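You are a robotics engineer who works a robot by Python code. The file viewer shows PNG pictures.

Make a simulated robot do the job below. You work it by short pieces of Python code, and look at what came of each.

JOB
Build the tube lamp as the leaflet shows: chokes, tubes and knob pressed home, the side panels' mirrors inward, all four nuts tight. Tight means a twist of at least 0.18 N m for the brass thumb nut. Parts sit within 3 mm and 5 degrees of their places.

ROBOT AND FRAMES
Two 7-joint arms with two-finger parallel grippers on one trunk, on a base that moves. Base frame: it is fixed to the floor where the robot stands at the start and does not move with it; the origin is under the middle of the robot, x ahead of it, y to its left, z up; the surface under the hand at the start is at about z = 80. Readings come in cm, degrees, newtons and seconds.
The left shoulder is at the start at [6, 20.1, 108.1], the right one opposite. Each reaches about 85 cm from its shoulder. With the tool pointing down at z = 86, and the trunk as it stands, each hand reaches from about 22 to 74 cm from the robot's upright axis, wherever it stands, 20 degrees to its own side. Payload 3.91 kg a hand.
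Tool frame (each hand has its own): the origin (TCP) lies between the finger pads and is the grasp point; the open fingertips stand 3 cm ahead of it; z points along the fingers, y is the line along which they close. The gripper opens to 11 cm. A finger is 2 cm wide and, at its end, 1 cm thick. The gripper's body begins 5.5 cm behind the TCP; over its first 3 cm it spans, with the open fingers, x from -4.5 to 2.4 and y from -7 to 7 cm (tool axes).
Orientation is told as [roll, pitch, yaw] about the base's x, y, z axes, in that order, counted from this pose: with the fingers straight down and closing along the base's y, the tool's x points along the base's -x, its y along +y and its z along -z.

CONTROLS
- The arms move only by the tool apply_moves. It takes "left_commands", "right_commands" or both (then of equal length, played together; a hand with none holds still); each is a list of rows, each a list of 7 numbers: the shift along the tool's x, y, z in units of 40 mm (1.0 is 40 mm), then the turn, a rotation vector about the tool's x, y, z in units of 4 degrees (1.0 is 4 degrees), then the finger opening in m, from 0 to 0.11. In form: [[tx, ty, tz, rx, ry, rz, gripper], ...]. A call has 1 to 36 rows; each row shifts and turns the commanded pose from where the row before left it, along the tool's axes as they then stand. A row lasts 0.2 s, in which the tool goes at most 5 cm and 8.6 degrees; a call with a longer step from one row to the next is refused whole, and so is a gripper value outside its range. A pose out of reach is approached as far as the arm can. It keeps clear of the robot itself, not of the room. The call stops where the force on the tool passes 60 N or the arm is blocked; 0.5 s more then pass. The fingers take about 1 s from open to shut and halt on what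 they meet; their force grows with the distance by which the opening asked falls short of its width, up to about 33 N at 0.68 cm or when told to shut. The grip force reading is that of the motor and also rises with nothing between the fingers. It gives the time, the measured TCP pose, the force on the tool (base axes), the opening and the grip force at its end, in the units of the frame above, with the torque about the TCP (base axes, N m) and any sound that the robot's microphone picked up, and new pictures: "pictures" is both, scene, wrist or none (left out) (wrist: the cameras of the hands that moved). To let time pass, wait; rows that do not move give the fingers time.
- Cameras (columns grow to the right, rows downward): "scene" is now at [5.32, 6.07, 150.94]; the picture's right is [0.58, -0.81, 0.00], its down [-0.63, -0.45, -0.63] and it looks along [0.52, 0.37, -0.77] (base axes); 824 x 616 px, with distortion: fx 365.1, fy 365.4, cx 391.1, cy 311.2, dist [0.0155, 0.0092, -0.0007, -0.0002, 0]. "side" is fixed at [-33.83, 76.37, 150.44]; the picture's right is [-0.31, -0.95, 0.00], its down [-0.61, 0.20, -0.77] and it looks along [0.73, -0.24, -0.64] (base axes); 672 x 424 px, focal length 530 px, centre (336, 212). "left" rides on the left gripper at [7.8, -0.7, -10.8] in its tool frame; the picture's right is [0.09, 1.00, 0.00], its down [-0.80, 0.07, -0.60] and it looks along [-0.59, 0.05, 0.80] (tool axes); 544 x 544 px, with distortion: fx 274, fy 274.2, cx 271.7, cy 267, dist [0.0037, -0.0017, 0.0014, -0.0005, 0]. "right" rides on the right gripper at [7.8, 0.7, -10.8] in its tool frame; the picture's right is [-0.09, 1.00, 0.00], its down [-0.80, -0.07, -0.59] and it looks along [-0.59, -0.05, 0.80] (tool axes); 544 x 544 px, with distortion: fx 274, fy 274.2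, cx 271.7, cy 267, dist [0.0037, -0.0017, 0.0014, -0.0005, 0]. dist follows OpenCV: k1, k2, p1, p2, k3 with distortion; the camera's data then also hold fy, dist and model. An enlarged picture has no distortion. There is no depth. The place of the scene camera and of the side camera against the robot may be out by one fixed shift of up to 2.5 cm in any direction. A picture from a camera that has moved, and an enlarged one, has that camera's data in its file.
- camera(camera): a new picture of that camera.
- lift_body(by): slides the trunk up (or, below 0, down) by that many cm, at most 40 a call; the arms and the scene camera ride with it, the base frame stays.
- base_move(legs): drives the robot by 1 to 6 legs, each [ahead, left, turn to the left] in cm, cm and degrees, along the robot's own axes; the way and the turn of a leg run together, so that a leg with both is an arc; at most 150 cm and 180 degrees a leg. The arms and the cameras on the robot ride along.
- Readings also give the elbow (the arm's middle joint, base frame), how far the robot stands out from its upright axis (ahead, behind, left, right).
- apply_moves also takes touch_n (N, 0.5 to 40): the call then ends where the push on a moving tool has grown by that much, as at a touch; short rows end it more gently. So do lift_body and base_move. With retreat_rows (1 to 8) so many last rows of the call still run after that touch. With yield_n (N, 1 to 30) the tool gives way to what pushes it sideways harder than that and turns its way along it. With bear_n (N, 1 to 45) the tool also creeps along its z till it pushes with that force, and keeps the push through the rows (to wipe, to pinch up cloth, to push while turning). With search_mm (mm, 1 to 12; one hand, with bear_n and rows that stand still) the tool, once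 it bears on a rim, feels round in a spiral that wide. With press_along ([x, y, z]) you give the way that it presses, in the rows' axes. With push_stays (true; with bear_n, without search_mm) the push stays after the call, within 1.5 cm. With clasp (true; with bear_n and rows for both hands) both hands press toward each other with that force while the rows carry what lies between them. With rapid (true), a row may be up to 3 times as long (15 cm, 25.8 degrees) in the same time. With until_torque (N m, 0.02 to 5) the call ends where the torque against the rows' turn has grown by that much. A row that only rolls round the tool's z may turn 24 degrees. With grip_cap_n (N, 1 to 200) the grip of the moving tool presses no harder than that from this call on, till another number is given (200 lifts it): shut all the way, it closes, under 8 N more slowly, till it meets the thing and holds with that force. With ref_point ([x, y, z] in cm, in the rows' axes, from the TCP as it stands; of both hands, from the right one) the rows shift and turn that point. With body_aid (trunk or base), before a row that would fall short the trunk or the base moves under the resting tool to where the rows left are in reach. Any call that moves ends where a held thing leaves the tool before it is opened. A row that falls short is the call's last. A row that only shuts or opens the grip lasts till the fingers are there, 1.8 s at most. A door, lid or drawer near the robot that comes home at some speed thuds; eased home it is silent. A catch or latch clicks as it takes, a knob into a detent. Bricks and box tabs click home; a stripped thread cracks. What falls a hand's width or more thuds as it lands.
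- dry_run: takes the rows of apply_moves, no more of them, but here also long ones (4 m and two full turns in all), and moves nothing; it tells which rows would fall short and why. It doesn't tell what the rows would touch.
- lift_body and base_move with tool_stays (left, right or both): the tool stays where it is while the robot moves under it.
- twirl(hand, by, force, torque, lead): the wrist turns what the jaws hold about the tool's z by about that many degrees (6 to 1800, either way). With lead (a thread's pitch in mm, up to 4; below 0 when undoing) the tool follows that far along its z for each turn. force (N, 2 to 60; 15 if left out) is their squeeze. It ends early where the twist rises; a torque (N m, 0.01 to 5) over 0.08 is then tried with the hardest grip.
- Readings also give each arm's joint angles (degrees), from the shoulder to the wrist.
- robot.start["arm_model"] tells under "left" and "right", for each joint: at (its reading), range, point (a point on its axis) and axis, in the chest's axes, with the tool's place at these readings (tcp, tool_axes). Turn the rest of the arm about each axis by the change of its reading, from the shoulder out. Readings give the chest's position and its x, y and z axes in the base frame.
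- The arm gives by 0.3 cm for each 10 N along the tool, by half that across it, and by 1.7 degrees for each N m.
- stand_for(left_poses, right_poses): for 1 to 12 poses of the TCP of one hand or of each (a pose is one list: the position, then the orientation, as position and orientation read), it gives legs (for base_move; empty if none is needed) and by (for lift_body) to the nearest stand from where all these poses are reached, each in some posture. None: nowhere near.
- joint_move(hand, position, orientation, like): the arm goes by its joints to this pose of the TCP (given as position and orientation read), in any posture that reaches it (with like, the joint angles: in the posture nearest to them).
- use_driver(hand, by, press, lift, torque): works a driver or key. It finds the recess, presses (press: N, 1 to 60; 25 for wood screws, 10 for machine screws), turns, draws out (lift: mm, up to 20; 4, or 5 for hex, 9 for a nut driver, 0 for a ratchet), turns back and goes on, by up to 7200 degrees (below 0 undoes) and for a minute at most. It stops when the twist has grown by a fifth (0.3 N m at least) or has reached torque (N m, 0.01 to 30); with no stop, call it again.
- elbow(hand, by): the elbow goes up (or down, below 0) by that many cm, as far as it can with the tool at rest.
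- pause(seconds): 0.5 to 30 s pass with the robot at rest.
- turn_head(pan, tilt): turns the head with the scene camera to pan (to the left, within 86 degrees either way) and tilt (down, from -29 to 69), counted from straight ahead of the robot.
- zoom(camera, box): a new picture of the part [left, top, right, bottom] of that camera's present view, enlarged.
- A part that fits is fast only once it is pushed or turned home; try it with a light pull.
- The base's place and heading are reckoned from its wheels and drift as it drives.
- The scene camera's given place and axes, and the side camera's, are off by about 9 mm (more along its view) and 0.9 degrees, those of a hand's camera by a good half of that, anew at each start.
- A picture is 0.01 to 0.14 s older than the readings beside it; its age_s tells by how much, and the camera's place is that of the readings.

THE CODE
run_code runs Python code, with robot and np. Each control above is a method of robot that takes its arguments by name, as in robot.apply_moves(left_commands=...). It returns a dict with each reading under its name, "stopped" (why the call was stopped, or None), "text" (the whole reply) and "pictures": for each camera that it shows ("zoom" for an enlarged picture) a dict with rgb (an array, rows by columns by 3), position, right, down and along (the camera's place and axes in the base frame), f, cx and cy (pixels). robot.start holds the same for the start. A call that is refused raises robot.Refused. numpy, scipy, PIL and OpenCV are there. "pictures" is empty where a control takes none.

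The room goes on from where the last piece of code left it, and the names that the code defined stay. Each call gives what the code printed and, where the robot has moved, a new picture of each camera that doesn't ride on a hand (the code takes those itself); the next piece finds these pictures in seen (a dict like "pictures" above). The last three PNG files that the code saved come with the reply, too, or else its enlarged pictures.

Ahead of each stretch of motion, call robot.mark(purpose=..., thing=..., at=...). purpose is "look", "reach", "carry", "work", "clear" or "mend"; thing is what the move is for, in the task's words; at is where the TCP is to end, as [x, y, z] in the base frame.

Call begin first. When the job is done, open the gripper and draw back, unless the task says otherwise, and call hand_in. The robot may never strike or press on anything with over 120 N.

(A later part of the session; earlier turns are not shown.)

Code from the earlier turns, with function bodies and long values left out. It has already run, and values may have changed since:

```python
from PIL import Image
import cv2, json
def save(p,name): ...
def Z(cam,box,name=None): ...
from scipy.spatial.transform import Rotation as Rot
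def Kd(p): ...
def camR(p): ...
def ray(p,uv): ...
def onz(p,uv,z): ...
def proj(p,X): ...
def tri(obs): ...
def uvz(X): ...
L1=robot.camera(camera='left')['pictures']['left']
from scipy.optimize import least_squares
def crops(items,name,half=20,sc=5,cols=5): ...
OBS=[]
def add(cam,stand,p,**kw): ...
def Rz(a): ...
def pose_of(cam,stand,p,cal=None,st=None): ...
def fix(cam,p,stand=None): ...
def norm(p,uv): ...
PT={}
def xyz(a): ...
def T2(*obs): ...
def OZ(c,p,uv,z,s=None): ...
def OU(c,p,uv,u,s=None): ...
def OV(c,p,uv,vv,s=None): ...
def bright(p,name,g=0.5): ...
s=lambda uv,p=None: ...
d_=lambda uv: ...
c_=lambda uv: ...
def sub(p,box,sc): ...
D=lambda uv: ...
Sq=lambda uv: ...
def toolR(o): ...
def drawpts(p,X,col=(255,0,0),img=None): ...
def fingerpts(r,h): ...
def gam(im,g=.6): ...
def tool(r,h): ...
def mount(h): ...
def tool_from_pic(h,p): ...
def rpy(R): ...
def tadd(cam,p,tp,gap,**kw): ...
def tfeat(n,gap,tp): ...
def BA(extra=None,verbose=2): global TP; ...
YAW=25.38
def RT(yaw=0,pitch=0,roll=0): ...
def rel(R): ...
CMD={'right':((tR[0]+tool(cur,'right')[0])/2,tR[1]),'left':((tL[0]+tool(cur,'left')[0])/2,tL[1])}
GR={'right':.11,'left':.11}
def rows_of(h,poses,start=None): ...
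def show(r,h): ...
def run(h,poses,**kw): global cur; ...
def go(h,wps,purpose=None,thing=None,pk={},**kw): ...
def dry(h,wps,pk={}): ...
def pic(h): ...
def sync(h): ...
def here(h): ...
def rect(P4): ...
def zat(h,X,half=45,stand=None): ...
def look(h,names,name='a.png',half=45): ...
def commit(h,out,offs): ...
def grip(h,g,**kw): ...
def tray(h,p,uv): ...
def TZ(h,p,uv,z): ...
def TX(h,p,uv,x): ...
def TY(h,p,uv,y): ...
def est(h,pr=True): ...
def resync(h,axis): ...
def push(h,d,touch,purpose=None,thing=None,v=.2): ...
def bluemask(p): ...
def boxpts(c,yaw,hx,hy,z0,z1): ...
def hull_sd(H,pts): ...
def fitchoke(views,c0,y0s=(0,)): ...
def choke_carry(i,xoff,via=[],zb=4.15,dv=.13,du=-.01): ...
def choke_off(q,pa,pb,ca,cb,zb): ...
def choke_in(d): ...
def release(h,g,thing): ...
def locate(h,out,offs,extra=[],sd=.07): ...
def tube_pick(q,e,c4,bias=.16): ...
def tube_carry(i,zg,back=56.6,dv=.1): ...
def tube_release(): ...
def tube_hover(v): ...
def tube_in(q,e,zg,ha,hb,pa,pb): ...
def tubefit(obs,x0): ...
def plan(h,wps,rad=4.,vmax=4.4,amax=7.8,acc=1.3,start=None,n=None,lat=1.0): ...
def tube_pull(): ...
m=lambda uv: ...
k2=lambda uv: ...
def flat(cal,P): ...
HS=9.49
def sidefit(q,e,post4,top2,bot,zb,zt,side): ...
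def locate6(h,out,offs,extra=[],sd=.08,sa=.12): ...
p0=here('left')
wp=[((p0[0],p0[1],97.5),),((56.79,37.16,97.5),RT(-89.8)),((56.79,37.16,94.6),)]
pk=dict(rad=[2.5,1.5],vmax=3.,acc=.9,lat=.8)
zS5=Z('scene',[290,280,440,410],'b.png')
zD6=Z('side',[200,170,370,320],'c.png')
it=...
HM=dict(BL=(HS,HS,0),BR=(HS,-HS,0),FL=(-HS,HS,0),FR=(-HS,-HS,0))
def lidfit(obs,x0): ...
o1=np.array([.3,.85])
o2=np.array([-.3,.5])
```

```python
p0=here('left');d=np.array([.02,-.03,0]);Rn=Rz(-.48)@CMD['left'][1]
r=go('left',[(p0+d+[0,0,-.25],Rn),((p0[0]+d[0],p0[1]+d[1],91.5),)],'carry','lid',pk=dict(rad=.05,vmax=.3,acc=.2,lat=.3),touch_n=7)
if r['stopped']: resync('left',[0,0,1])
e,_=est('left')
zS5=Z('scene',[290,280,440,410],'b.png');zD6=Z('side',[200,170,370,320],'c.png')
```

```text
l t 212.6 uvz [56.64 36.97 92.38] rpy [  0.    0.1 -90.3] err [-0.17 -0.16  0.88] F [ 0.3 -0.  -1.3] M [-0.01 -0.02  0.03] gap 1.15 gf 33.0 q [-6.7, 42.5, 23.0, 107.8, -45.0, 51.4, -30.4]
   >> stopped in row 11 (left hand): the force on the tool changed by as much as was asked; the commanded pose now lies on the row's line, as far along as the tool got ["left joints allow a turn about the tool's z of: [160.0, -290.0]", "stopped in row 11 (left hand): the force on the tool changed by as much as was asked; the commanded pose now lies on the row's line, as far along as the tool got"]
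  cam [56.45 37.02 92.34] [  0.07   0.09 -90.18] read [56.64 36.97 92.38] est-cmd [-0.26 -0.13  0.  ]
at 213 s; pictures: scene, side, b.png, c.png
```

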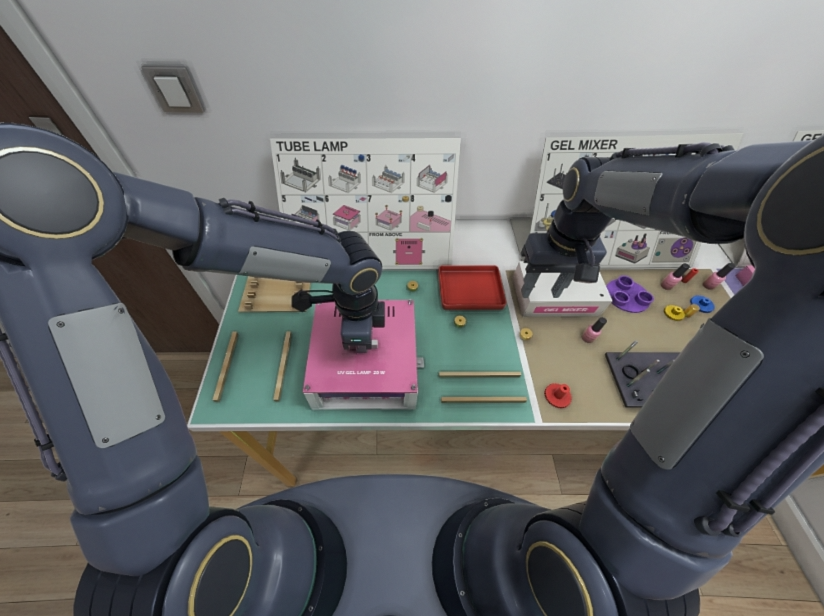

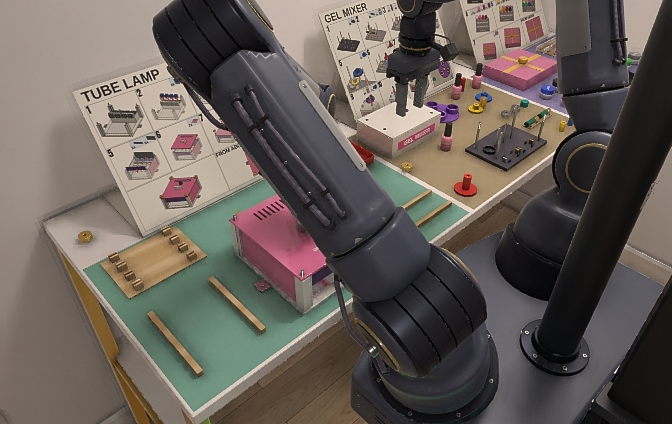

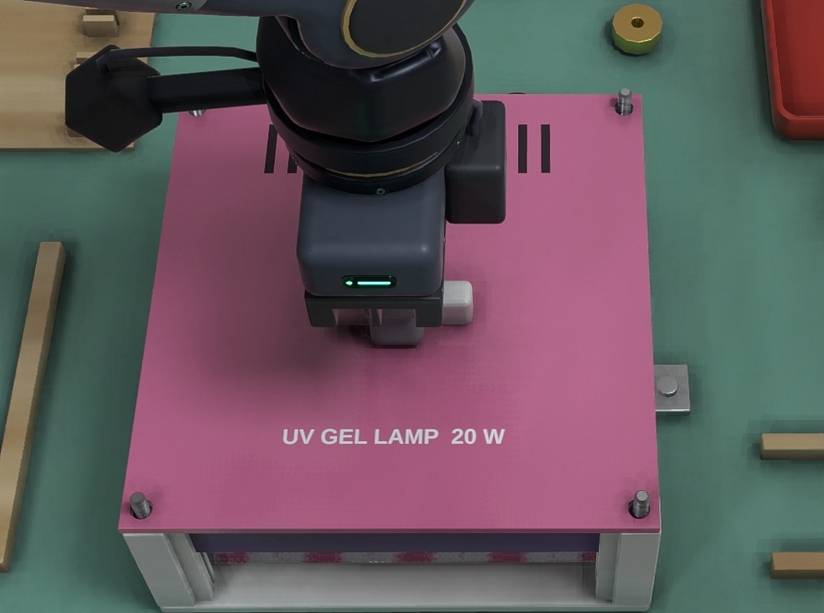

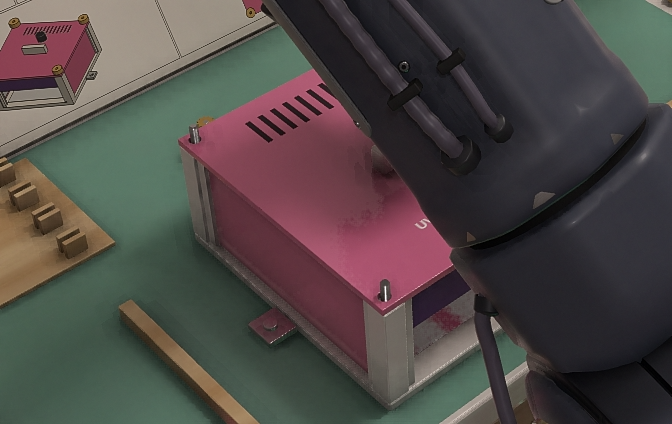

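```python
r=release('left',.024,'lid')
p0=here('left')
r=go('left',[((p0[0],p0[1],98),),((66,68,103),RT(-10),.042)],'clear','lid',pk=dict(rad=3))
est('left')
zS5=Z('scene',[295,290,430,412],'a.png');zS6=Z('scene',[385,365,445,412],'b.png')
zN=zat('right',PT['nut3']);save(zN,'c.png')
```

```text
l t 213.5 uvz [56.64 37.01 92.36] rpy [  0.    0.1 -90.3] err [-0.17 -0.12  0.  ] F [0.2 0.4 0.1] M [-0.01 -0.    0.01] gap 2.34 gf 0.1 q [-6.7, 42.5, 22.9, 107.8, -45.0, 51.4, -30.5]
   >> None ['left_mean force: [0.15, -0.16, -0.61]', 'right_mean force: [0.01, -0.1, -0.06]', "left joints allow a turn about the tool's z of: [160.0, -290.0]"]
l t 217.7 uvz [ 65.88  67.84 103.03] rpy [ -0.1   0.  -10.1] err [-0.12 -0.16  0.03] F [-0.1 -0.2 -0.3] M [ 0.03  0.02 -0.02] gap 4.28 gf 0.0 q [16.3, 27.9, 6.0, 80.7, -24.0, 69.2, -13.1]
   >> None ["left joints allow a turn about the tool's z of: [170.0, -240.0]"]
  cam [ 65.77  67.93 102.92] [ -0.08  -0.07 -10.05] read [ 65.88  67.84 103.03] est-cmd [-0.18 -0.12 -0.03]
at 218 s; pictures: scene, side, a.png, b.png, c.png
```

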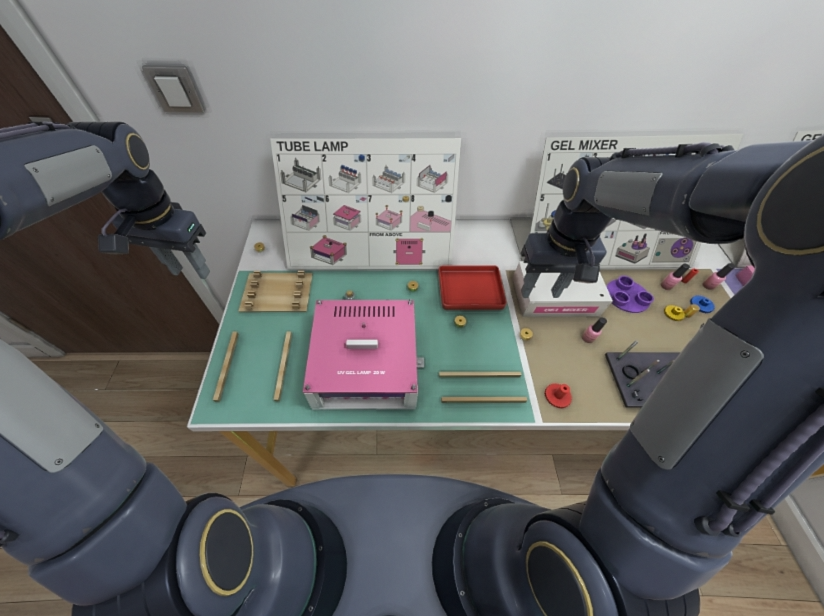

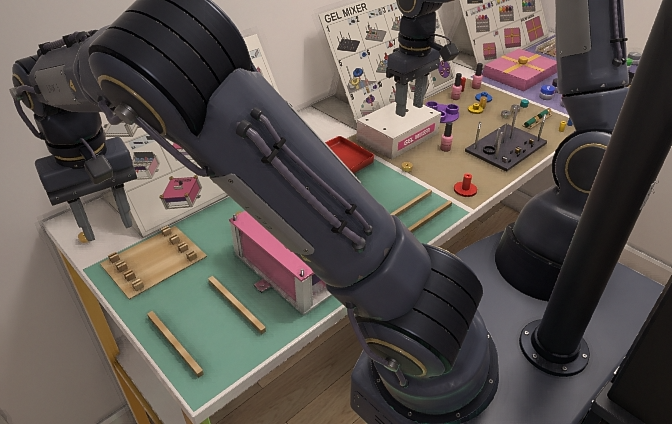

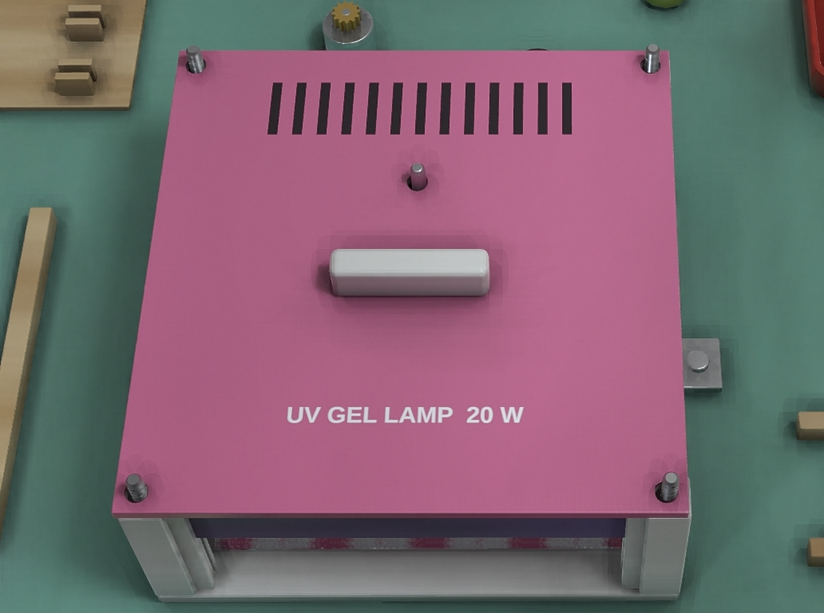

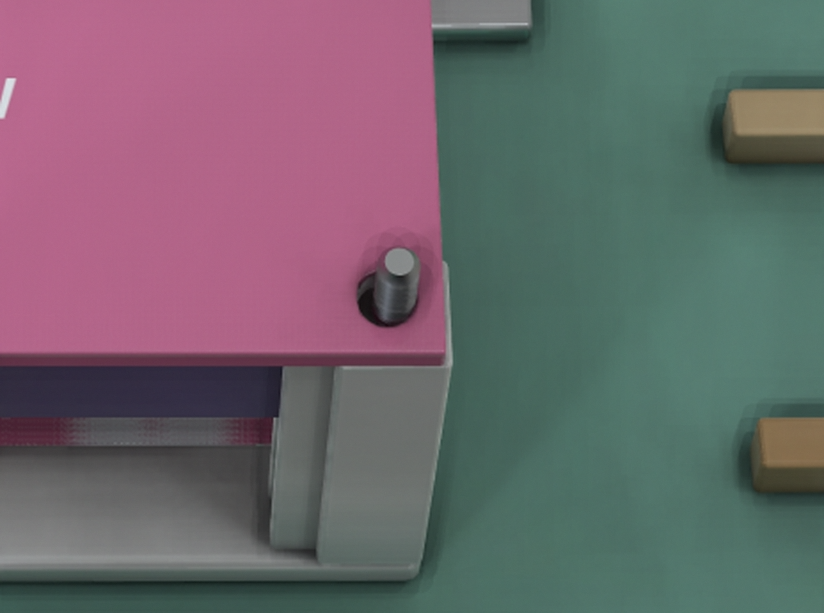

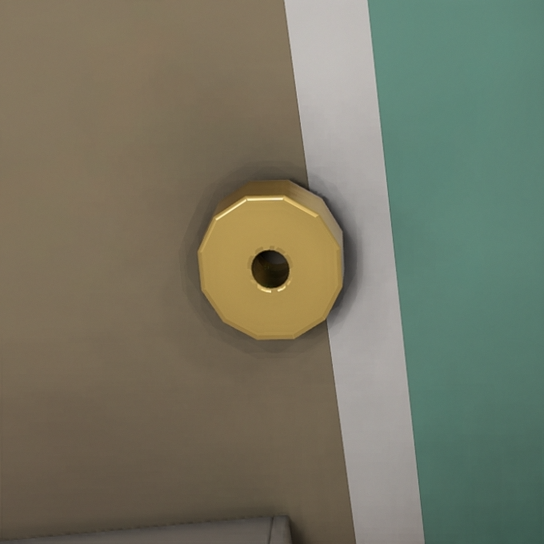

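```python
print('lid top',OU('scene',zS6,(387,297),48.11),'stud',OU('scene',zS6,(399,262),48.11))
q=[o for o in OBS if o[0]=='sBR' and o[1]=='right'][-1];qq=q[3];X=PT['sBR']
o_,_=ray(fix('right',qq),q[4]);dirv=o_-X;dirv[2]=0;dirv/=np.linalg.norm(dirv)
zs_=np.arange(.2,1.7,.005);prof=[]
for ang_ in (-40,-20,0,20,40):
    pts_=X+.27*(Rz(ang_)@dirv)-np.outer(zs_,[0,0,1]);uv=proj(fix('right',qq),pts_)+(np.array(q[4])-proj(fix('right',qq),X)[0])
    g=cv2.remap(qq['rgb'].mean(2).astype(np.float32),uv[:,0].astype(np.float32)[None],uv[:,1].astype(np.float32)[None],cv2.INTER_LINEAR)[0]
    g=g-cv2.GaussianBlur(g[None],(0,0),25)[0];F=np.abs(np.fft.rfft(g*np.hanning(len(g)),4096));fr=np.fft.rfftfreq(4096,.005);k=np.argmax(F*(fr>2));print(ang_,'period mm',10/fr[k])
save(sub(qq,[230,130,430,330],3),'a.png')
zN2=zat('right',PT['nut2']);zN1=zat('right',PT['nut1']);Image.fromarray(np.hstack([zN2['rgb'],zN1['rgb']])).save('b.png')
c=OZ('right',zN,(270,269),81.42);print(c,[ (np.degrees(np.arctan2(*(OZ('right',zN,uv,81.42)-c)[1::-1])).round(1),np.linalg.norm(OZ('right',zN,uv,81.42)-c).round(2)) for uv in [(247,196),(284,195),(318,214),(198,253),(200,290),(257,340),(294,339)]])
print('shelf',[uvz(onz(fix('left',L1),(190,208),z)) for z in (15,30,45,60)])
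```

```text
lid top [48.11 27.48 88.88] stud [48.11 27.37 90.06]
-40 period mm 0.9941747572815534
-20 period mm 0.9990243902439024
0 period mm 0.9990243902439024
20 period mm 0.9990243902439024
40 period mm 0.9990243902439024
[64.25  1.29 81.42] [(np.float64(-170.7), np.float64(1.29)), (np.float64(160.7), np.float64(1.3)), (np.float64(131.4), np.float64(1.29)), (np.float64(-108.1), np.float64(1.28)), (np.float64(-79.3), np.float64(1.32)), (np.float64(-19.0), np.float64(1.31)), (np.float64(10.8), np.float64(1.31))]
shelf [array([79.04, 56.39, 15.  ]), array([71.85, 60.62, 30.  ]), array([64.66, 64.85, 45.  ]), array([57.48, 69.08, 60.  ])]
at 218 s; pictures: a.png, b.png
```

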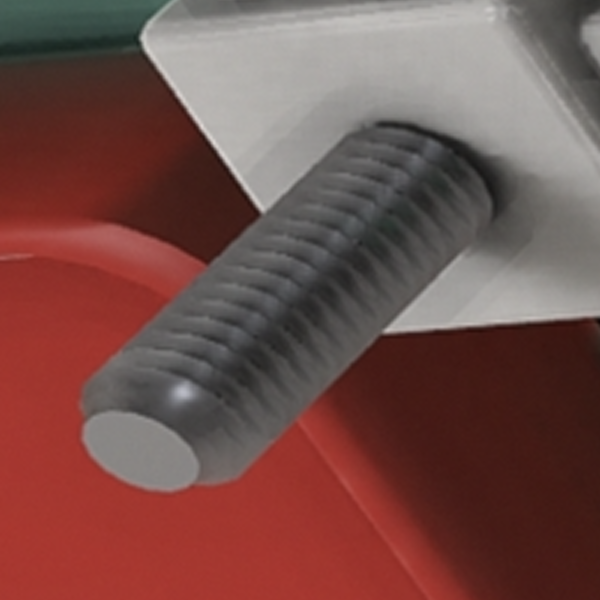

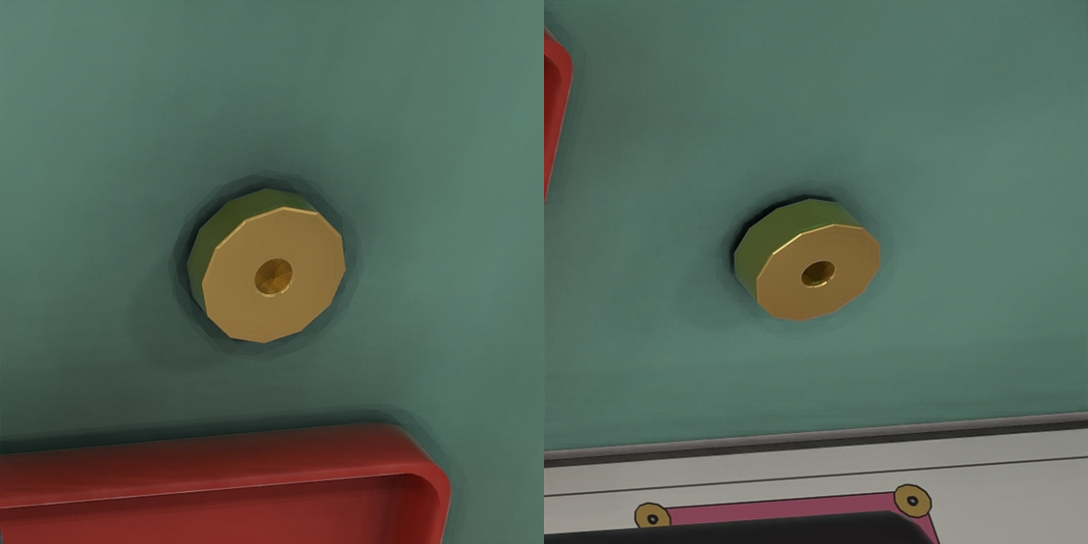

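```python
for q_,hole,vs in ((zN2,(273,276),[(284,207),(203,284),(263,343),(318,213)]),(zN1,(274,273),[(287,224),(336,248),(213,301),(225,252)])):
    c=OZ('right',q_,hole,81.42);print(c,[round(np.degrees(np.arctan2(*(OZ('right',q_,uv,81.42)-c)[1::-1]))%30,1) for uv in vs])
r=go('right',[((64.2,1.5,91),RT(-4.2),.04),((64.2,1.5,83.5),)],'reach','brass thumb nut',pk=dict(rad=3))
e,_=est('right');n1=Z('right',[225,185,315,275],'a.png')
```

```text
[67.64 15.61 81.42] [np.float64(28.9), np.float64(1.3), np.float64(29.5), np.float64(29.7)]
[78.07 26.03 81.42] [np.float64(3.9), np.float64(25.5), np.float64(29.8), np.float64(1.0)]
r t 219.6 uvz [64.29  1.52 83.34] rpy [ 0.1  0.2 -4.2] err [ 0.09  0.02 -0.16] F [ 0.3 -0.8  0. ] M [-0.04 -0.03 -0.03] gap 3.99 gf 0.2 q [-0.2, 47.6, -21.1, 94.5, -7.0, 35.2, -3.9]
   >> None ["right joints allow a turn about the tool's z of: [230.0, -200.0]"]
  cam [64.43  1.46 83.49] [-0.01  0.07 -4.26] read [64.29  1.52 83.34] est-cmd [ 0.16 -0.01 -0.09]
at 220 s; pictures: scene, side, a.png
```

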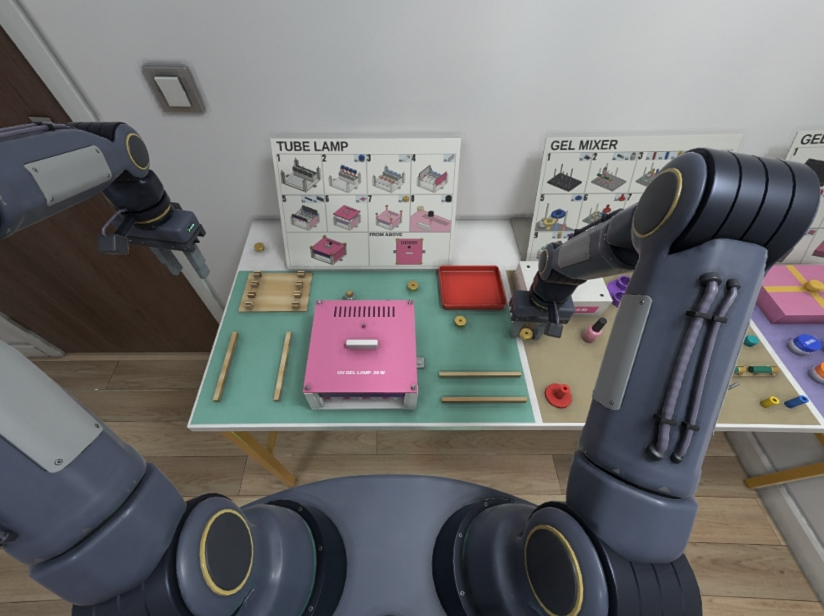

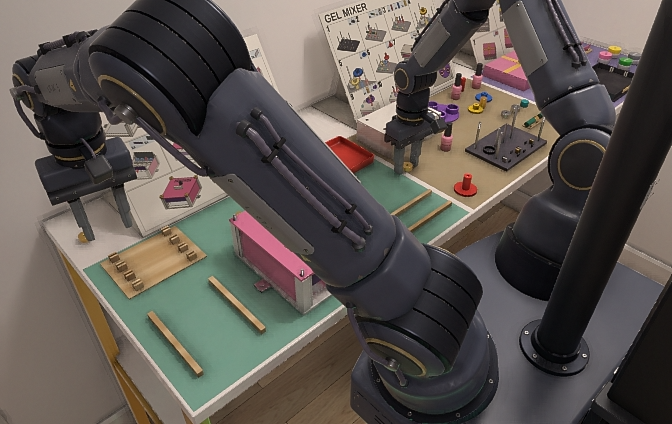

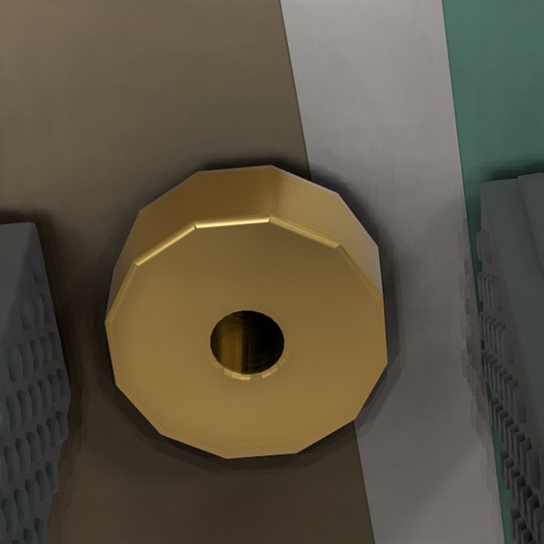

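```python
def nutfit(h,q,vs,z):
    P=np.array([TZ(h,q,uv,z) for uv in vs])[:,:2]
    so=least_squares(lambda x:np.linalg.norm(P-x[:2],axis=1)-x[2],[0,0,1.3]);c=so.x
    a=np.degrees(np.angle(np.mean(np.exp(12j*np.arctan2(*(P-c[:2]).T[::-1])))))/12
    print('nut',c.round(3),'vertex angle',round(a,1),'rms',so.fun.std().round(3));return c
vs=[(195,226),(270,220),(340,246),(384,298),(388,362),(356,421),(297,454),(226,458),(160,434),(116,386),(105,324),(135,265)]
for z in (1.9,2.0,2.1): c=nutfit('right',n1,vs,z)
print(TZ('right',n1,(247,343),2.0),'bottom',TZ('right',n1,(200,172),3.25),TZ('right',n1,(274,165),3.25),TZ('right',n1,(195,226),2.0),TZ('right',n1,(270,220),2.0))
```

```text
nut [ 0.11 -0.14  1.28] vertex angle -15.0 rms 0.012
nut [ 0.05 -0.15  1.29] vertex angle -15.0 rms 0.012
nut [-0.01 -0.16  1.3 ] vertex angle -15.0 rms 0.012
[ 0.07 -0.16  2.  ] bottom [ 1.21 -0.5   3.25] [1.21 0.2  3.25] [ 1.29 -0.48  2.  ] [1.29 0.17 2.  ]
at 220 s; pictures: none, as the robot has not moved
```

```python
def nut_grip(h,c,dz=0.):
    P,R=CMD[h];r=run(h,[(P+R@np.array([c[0],c[1],0])+[0,0,dz],R,0.)])
    if r[h+'_gripper_force']<25: r=grip(h,0.)
    e,_=est(h);return e
def nut_carry(h,stud,yaw=0,bias=(0,0),zt=99.):
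    p0=here(h);s=uvz(PT[stud]);t=(s[0]+bias[0],s[1]+bias[1])
    r=go(h,[((p0[0],p0[1],zt),),((t[0],t[1],zt),RT(yaw)),((t[0],t[1],96.9),)],'carry','brass thumb nut',pk=dict(rad=[5,1.5]))
    e,_=est(h);q=Z(h,[225,170,315,270],'b.png');return e,q
eg=nut_grip('right',(.05,-.15),.03)
n2=Z('right',[225,185,315,275],'a.png')
e,n3=nut_carry('right','sFR',0,(-.1,.08))
```

```text
r t 220.3 uvz [64.21  1.25 83.36] rpy [ 0.   0.3 -4.2] err [ 0.07 -0.11 -0.17] F [ 0.4 -0.4  0. ] M [ 0.01  0.   -0.02] gap 2.4 gf 32.8 q [-0.1, 47.5, -21.1, 94.5, -7.1, 35.3, -4.0]
   >> None ["right joints allow a turn about the tool's z of: [230.0, -200.0]"]
  cam [64.38  1.24 83.46] [-0.14  0.18 -4.22] read [64.21  1.25 83.36] est-cmd [ 0.16 -0.11 -0.12]
r t 224.3 uvz [48.25 27.53 96.88] rpy [ 0.   0.1 -0.1] err [ 0.23  0.05 -0.02] F [-0.6  0.5 -0.4] M [-0.01 -0.    0.02] gap 2.4 gf 32.6 q [-48.1, 28.7, -17.1, 120.3, -12.7, 43.6, 42.6]
   >> None ["right joints allow a turn about the tool's z of: [200.0, -260.0]"]
  cam [48.3  27.48 96.95] [-0.1   0.01 -0.12] read [48.25 27.53 96.88] est-cmd [0.26 0.02 0.01]
at 224 s; pictures: scene, side, a.png, b.png
```

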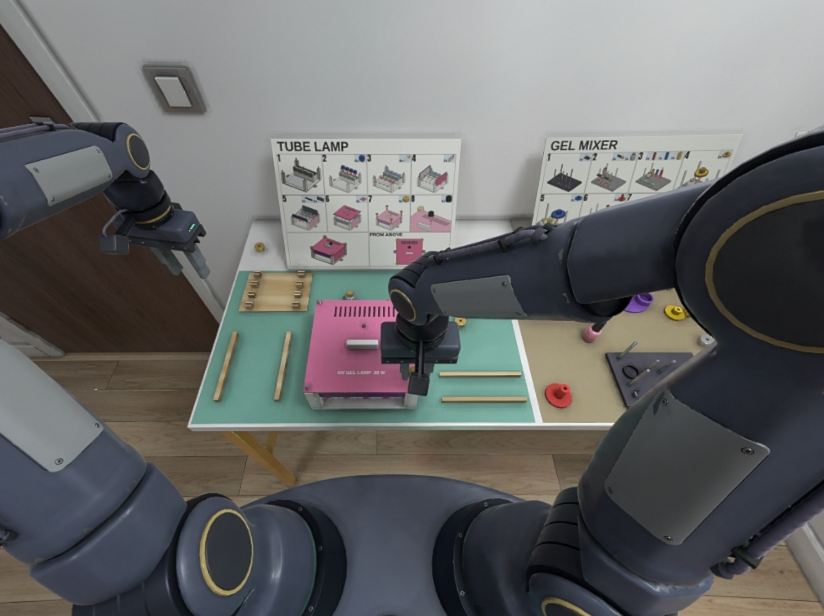

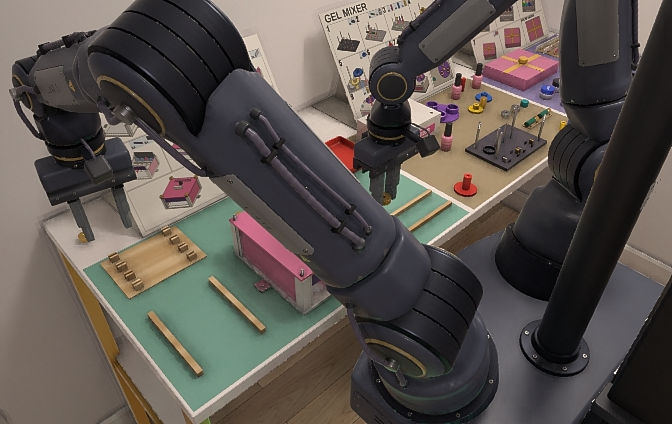

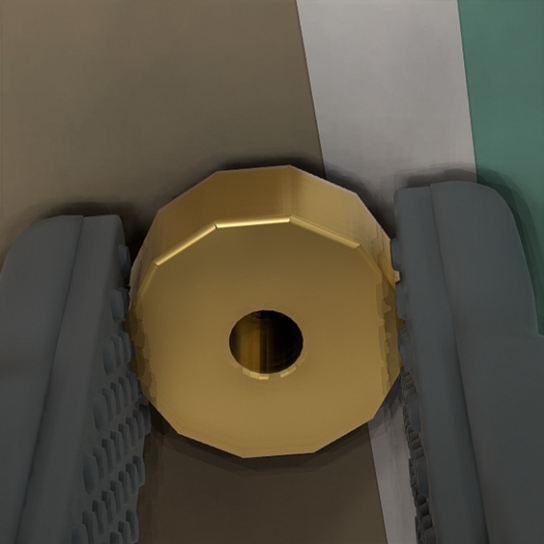

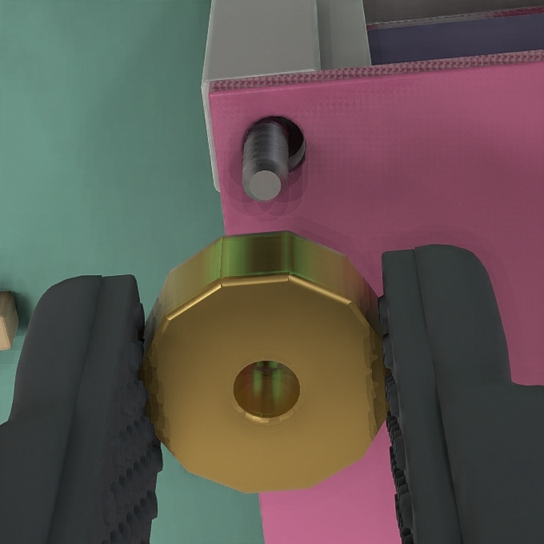

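```python
def nut_align(h,q,e,zg,hole,tip):
    N=TZ(h,q,hole,zg-81.42);S=TZ(h,q,tip,e[2]-90.18);d=uvz(CMD[h][1]@np.array([S[0]-N[0],S[1]-N[1],0]));d[2]=0
    print('nut',N,'stud',S,'d',d);return d,N
def nut_down(h,d,zend=92.3,touch=4):
    p0=here(h)
    r=go(h,[(p0+d+[0,0,-1.5],),((p0[0]+d[0],p0[1]+d[1],zend),)],'carry','brass thumb nut',pk=dict(rad=.5,vmax=.5,acc=.3),touch_n=touch)
    if r['stopped']: resync(h,[0,0,1])
    e,_=est(h);q=Z(h,[225,185,315,275],'a.png');return e,q
d,N=nut_align('right',n3,e,eg[2],(266,389),(264,185))
e,n4=nut_down('right',d)
```

```text
nut [0.08 0.01 1.99] stud [ 0.22 -0.03  6.73] d [-0.14 -0.04  0.  ]
r t 227.1 uvz [48.06 27.3  92.8 ] rpy [ 0.1  0.  -0.1] err [ 0.18 -0.15  0.5 ] F [ 0.9  0.9 -2.6] M [ 0.05 -0.03 -0.02] gap 2.31 gf 32.8 q [-46.2, 34.7, -17.1, 122.7, -13.0, 35.0, 42.7]
   >> stopped in row 11 (right hand): the force on the tool changed by as much as was asked; the commanded pose now lies on the row's line, as far along as the tool got ["right joints allow a turn about the tool's z of: [200.0, -260.0]", "stopped in row 11 (right hand): the force on the tool changed by as much as was asked; the commanded pose now lies on the row's line, as far along as the tool got"]
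  cam [48.11 27.33 92.83] [ 0.09  0.03 -0.13] read [48.06 27.3  92.8 ] est-cmd [ 0.21 -0.13  0.  ]
at 227 s; pictures: scene, side, a.png
```

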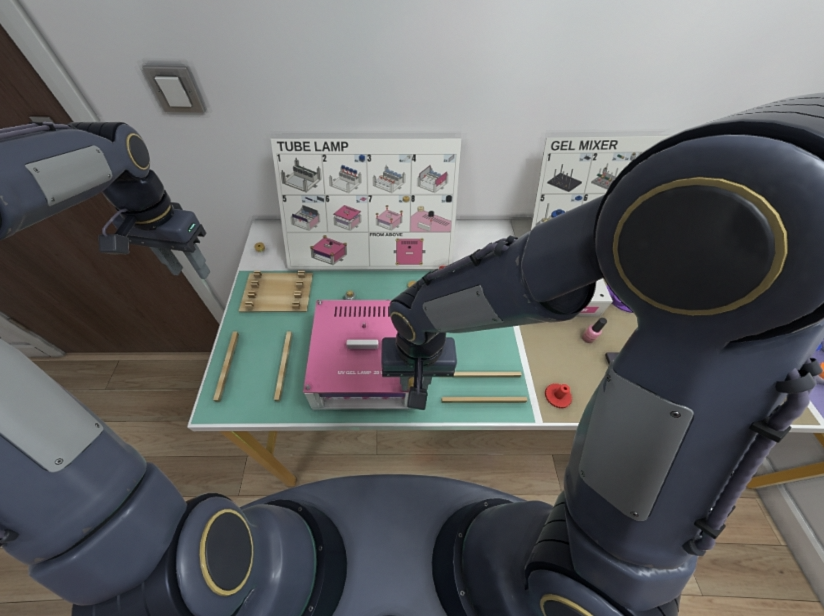

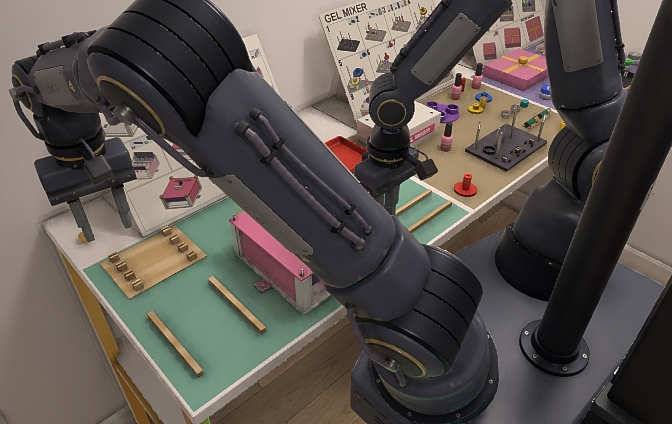

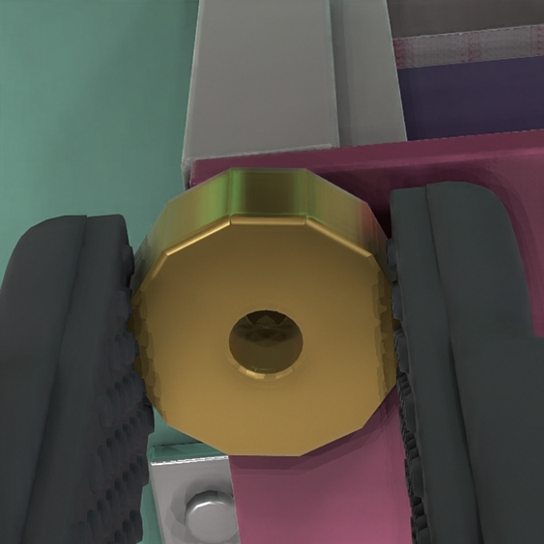

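```python
robot.mark(purpose='work',thing='brass thumb nut',at=[round(float(x),1) for x in xyz(here('right')+[0,0,-.6])])
r=robot.twirl(hand='right',by=1800,force=15,torque=.25,lead=1.0);cur=r
show(r,'right');est('right')
n5=Z('right',[215,175,325,285],'a.png');zS6=Z('scene',[385,355,445,412],'b.png')
```

```text
r t 287.4 uvz [48.01 27.38 92.68] rpy [ -0.7   0.5 179.1] err [ 0.14 -0.06 -0.14] F [-1.   0.6 -0.3] M [-0.01 -0.   -0.06] gap 3.75 gf 0.2 q [-79.6, 54.7, -61.8, 123.5, 44.5, 43.2, 170.9]
   >> None ['left_mean force: [0.19, -0.16, -0.13]', 'right_mean force: [0.12, 0.08, -0.61]', 'fingers rolled: 1080.0', 'strokes: 7']
  cam [48.13 27.32 92.6 ] [ -0.66   0.67 179.11] read [48.01 27.38 92.68] est-cmd [ 0.2  -0.09 -0.18]
at 287 s; pictures: scene, side, a.png, b.png
```

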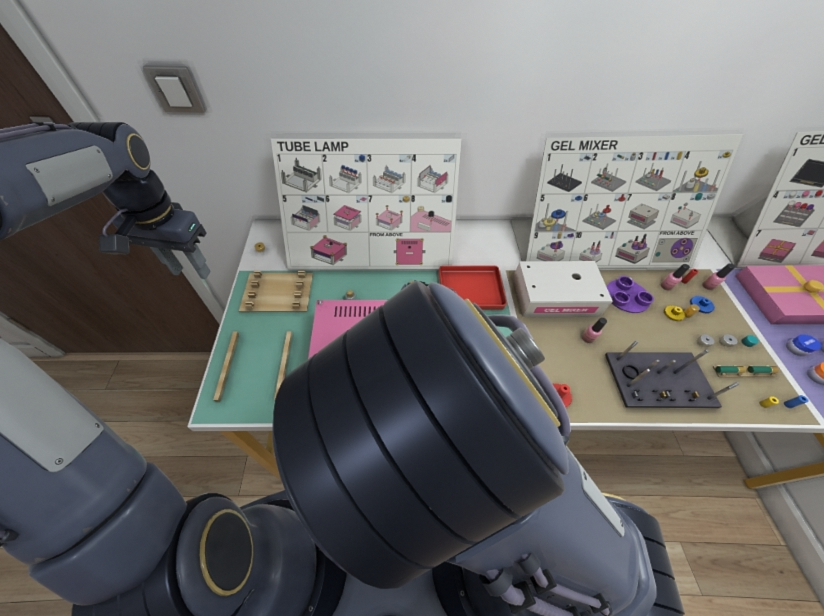

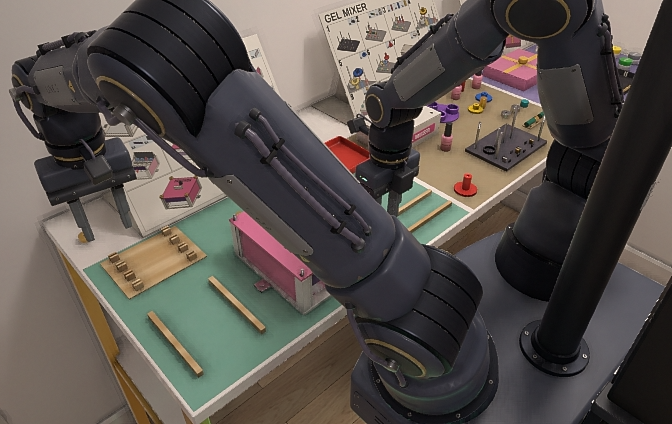

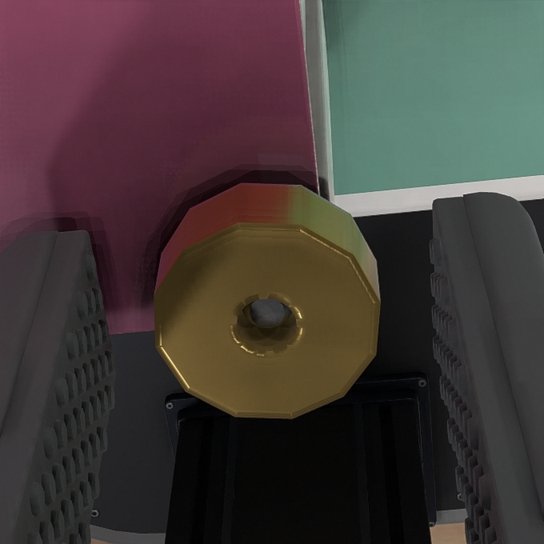

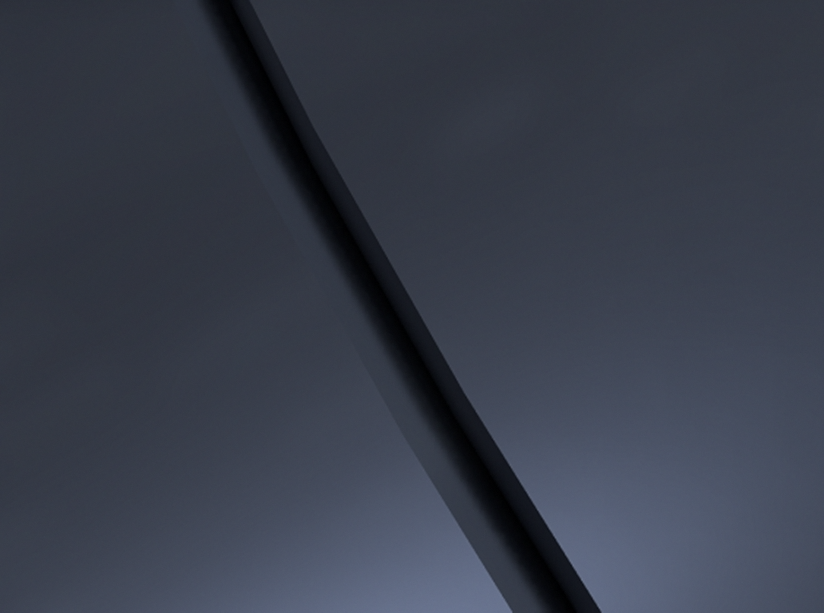

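```python
print(r['text'])
vs=[(236,225),(297,225),(352,254),(380,302),(376,356),(344,397),(292,418),(235,416),(186,390),(157,347),(155,294),(186,250)]
for z in (2.0,2.2,2.4,2.6): c=nutfit('right',n5,vs,z)
print('tip',TZ('right',n5,(269,312),92.64-90.18))
zD6=Z('side',[345,170,425,240],'a.png')
Hl=pic('left');save(Hl,'b.png')
```

```text
time: 287.4
left_position: [30.4, 89.64, 102.77]
left_orientation: [-0.2, 0.0, 15.3]
left_ft_force: [0.5, 0.3, 0.1]
left_mean force: [0.19, -0.16, -0.13]
left_wrist_torque: [-0.02, 0.02, -0.01]
left_finger_gap: 4.28
left_gripper_force: 0.1
left_joint angles: [16.2, 28.0, 6.0, 80.6, -24.0, 69.2, -13.1]
left_elbow: [4.94, 75.72, 134.8]
right_position: [31.64, 45.32, 92.68]
right_orientation: [-0.7, 0.5, -155.5]
right_ft_force: [-1.2, 0.1, -0.3]
right_mean force: [0.12, 0.08, -0.61]
right_wrist_torque: [-0.01, -0.01, -0.06]
right_finger_gap: 3.75
right_gripper_force: 0.2
right_joint angles: [-79.6, 54.7, -61.8, 123.5, 44.5, 43.2, 170.9]
right_elbow: [10.75, 38.98, 135.92]
trunk travel left (down, up): [-52.5, 6.5]
robot x, y, heading: [0.6, 35.24, 25.4]
stands out: [55.3, 28.7, 42.0, 28.7]
chest position: [0.22, 35.46, 108.01]
chest axes: [[0.9027, 0.4302, -0.0016], [-0.4302, 0.9027, -0.0011], [0.001, 0.0017, 1.0]]
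head pan, tilt: [0.0, 56.0]
fingers rolled: 1080.0
strokes: 7
nut [0.11 0.02 1.28] vertex angle -7.6 rms 0.007
nut [-0.01  0.01  1.3 ] vertex angle -7.6 rms 0.007
nut [-0.13 -0.    1.32] vertex angle -7.6 rms 0.008
nut [-0.25 -0.02  1.34] vertex angle -7.6 rms 0.008
tip [0.02 0.03 2.46]
at 287 s; pictures: a.png, b.png
```

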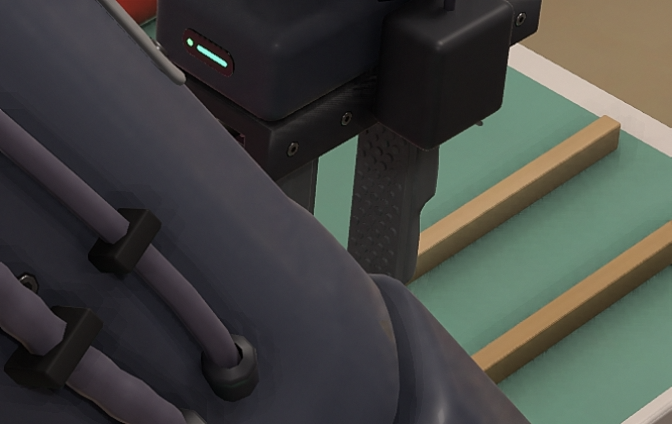

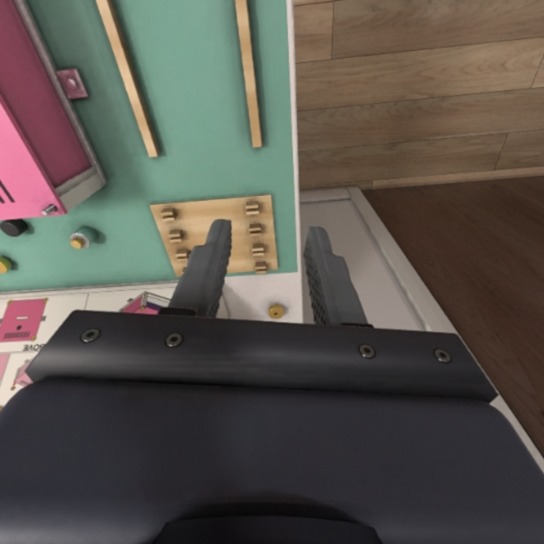

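```python
def roll(h,deg,g,**kw):
    global cur
    n=int(np.ceil(abs(deg)/23.5));r=robot.apply_moves(**{h+'_commands':[[0,0,0,0,0,deg/n/4,g]]*n},**kw);cur=r
    CMD[h]=(CMD[h][0],CMD[h][1]@Rz(deg));GR[h]=g;show(r,h);return r
CMD['right']=(xyz([47.87,27.44,92.64]),RT(180));GR['right']=.0375
robot.mark(purpose='work',thing='brass thumb nut',at=[round(float(x),1) for x in xyz(here('right'))])
r=roll('right',-280,.0375)
est('right');n5=Z('right',[215,175,325,285],'a.png')
```

```text
r t 290.2 uvz [48.21 27.33 92.63] rpy [-0.3 -0.2 99.5] err [ 0.34 -0.11 -0.01] F [-0.4 -0.8  0.1] M [ 0.   -0.01  0.  ] gap 3.75 gf 0.1 q [-28.6, 33.5, 3.6, 123.2, -31.6, 38.0, -40.1]
   >> None ["right joints allow a turn about the tool's z of: [300.0, -160.0]"]
  cam [48.18 27.3  92.68] [-0.39 -0.2  99.44] read [48.21 27.33 92.63] est-cmd [ 0.32 -0.12  0.02]
at 290 s; pictures: scene, side, a.png
```

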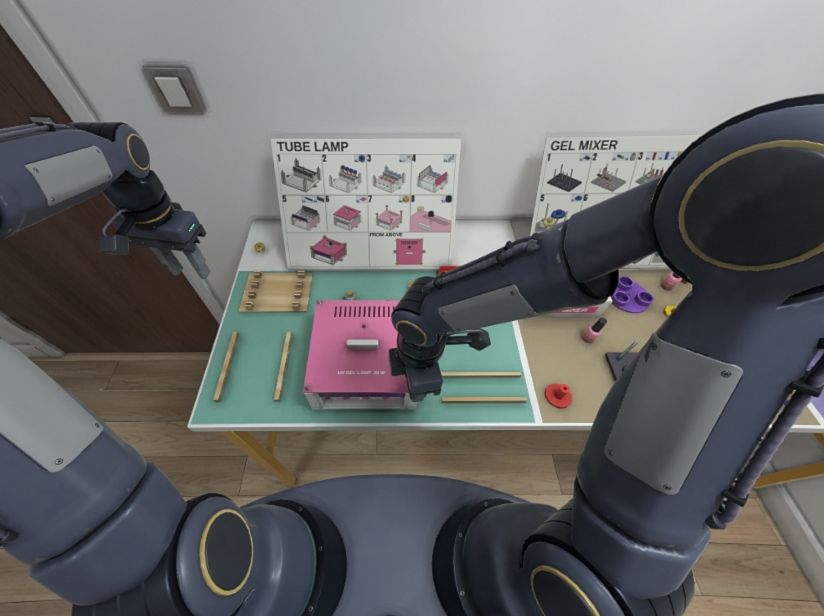

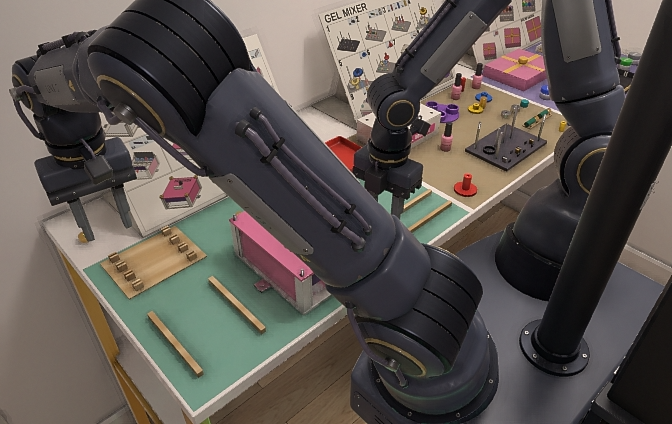

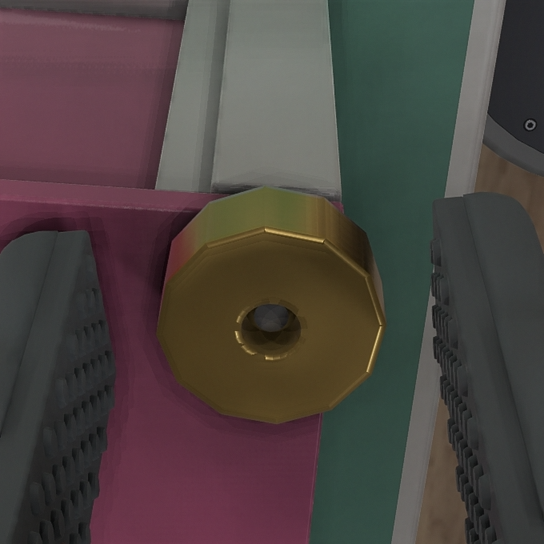

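```python
def tw(h,by=1800,torque=.25,lead=1.):
    global cur
    robot.mark(purpose='work',thing='brass thumb nut',at=[round(float(x),1) for x in tool(cur,h)[0]+[0,0,-.3]])
    r=robot.twirl(hand=h,by=by,force=15,torque=torque,lead=lead);cur=r;show(r,h);e,R=est(h)
    q=Z(h,[215,175,325,285],'a.png');return r,e,q
r,e,n5=tw('right')
```

```text
r t 317.0 uvz [48.1  27.38 92.57] rpy [  0.4   0.7 -73. ] err [ 0.23 -0.06 -0.07] F [-0.3 -0.2  0.8] M [-0.    0.01 -0.01] gap 3.91 gf 0.0 q [-63.4, 40.5, -39.0, 123.4, 13.3, 33.6, 90.9]
   >> the twist at the wrist rose to the torque asked for ['left_mean force: [-0.05, 0.32, -0.16]', 'right_mean force: [-0.02, 0.04, 0.11]', 'fingers rolled: 406.0', 'strokes: 4', 'stopped: the twist at the wrist rose to the torque asked for']
  cam [48.07 27.38 92.64] [  0.51   0.64 -73.05] read [48.1  27.38 92.57] est-cmd [ 0.21 -0.06 -0.04]
at 317 s; pictures: scene, side, a.png
```

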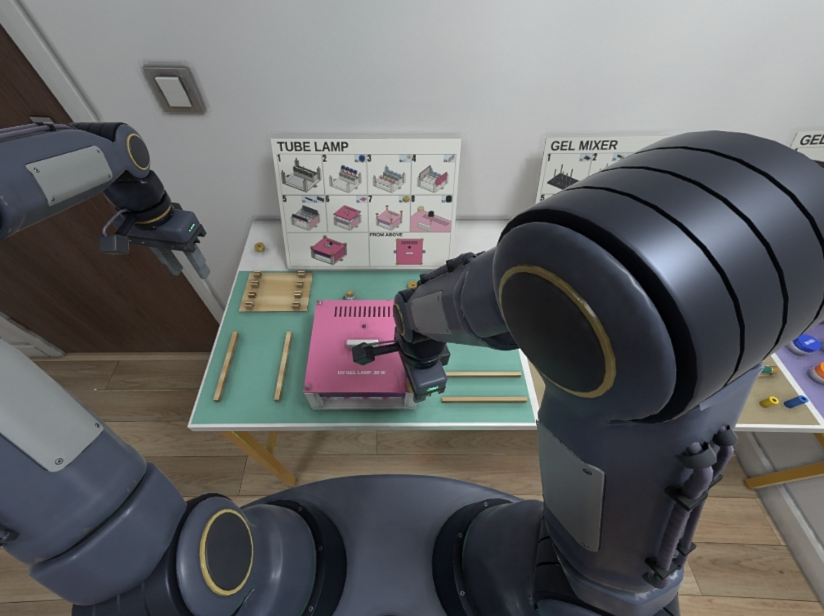

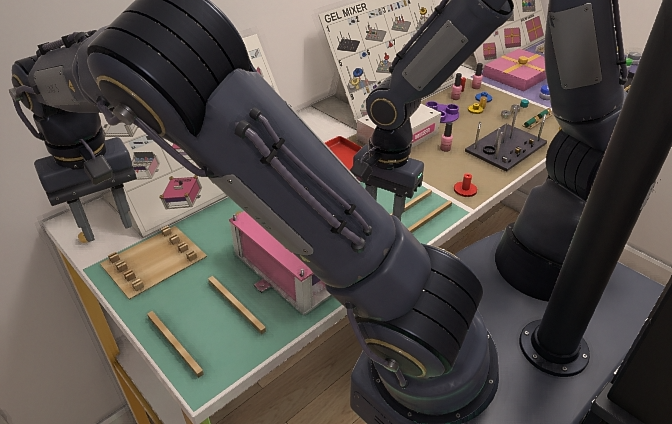

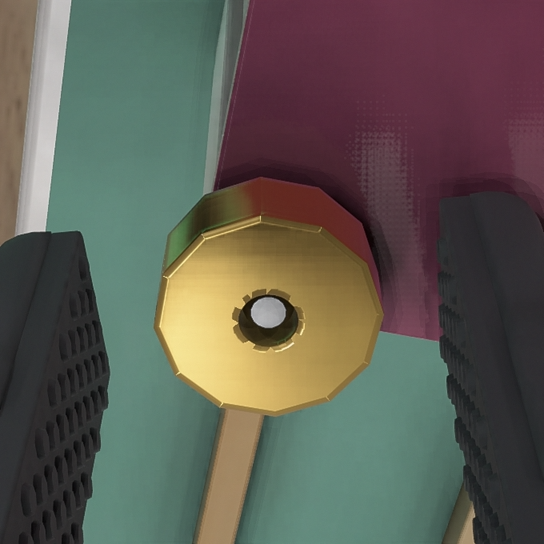

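```python
a1=zat('left',PT['sBL']);a2=zat('scene',PT['sBL'],30);a3=zat('side',PT['sBL'],25);b2=zat('scene',PT['sFL'],30);b3=zat('side',PT['sFL'],25)
its=[(n,q,tuple(proj(fix(c,q),PT[n]-[0,0,.6])[0])) for n,c,q in [('sBL','left',a1),('sBL','scene',a2),('sBL','side',a3),('sFL','scene',b2),('sFL','side',b3)]]
crops([(a,dict(b,rgb=gam(b['rgb'],.7)),c) for a,b,c in its],'a.png',half=90,sc=2,cols=3)
print([i[2] for i in its])
save(pic('right'),'b.png')
```

```text
[(np.float64(300.09067718637834), np.float64(259.37753714592986)), (np.float64(418.25141412437335), np.float64(329.2354071013969)), (np.float64(346.73990931941034), np.float64(237.05438039169985)), (np.float64(422.14449686861497), np.float64(321.889495654386)), (np.float64(343.49920679814875), np.float64(239.6643930655353))]
at 317 s; pictures: a.png, b.png
```

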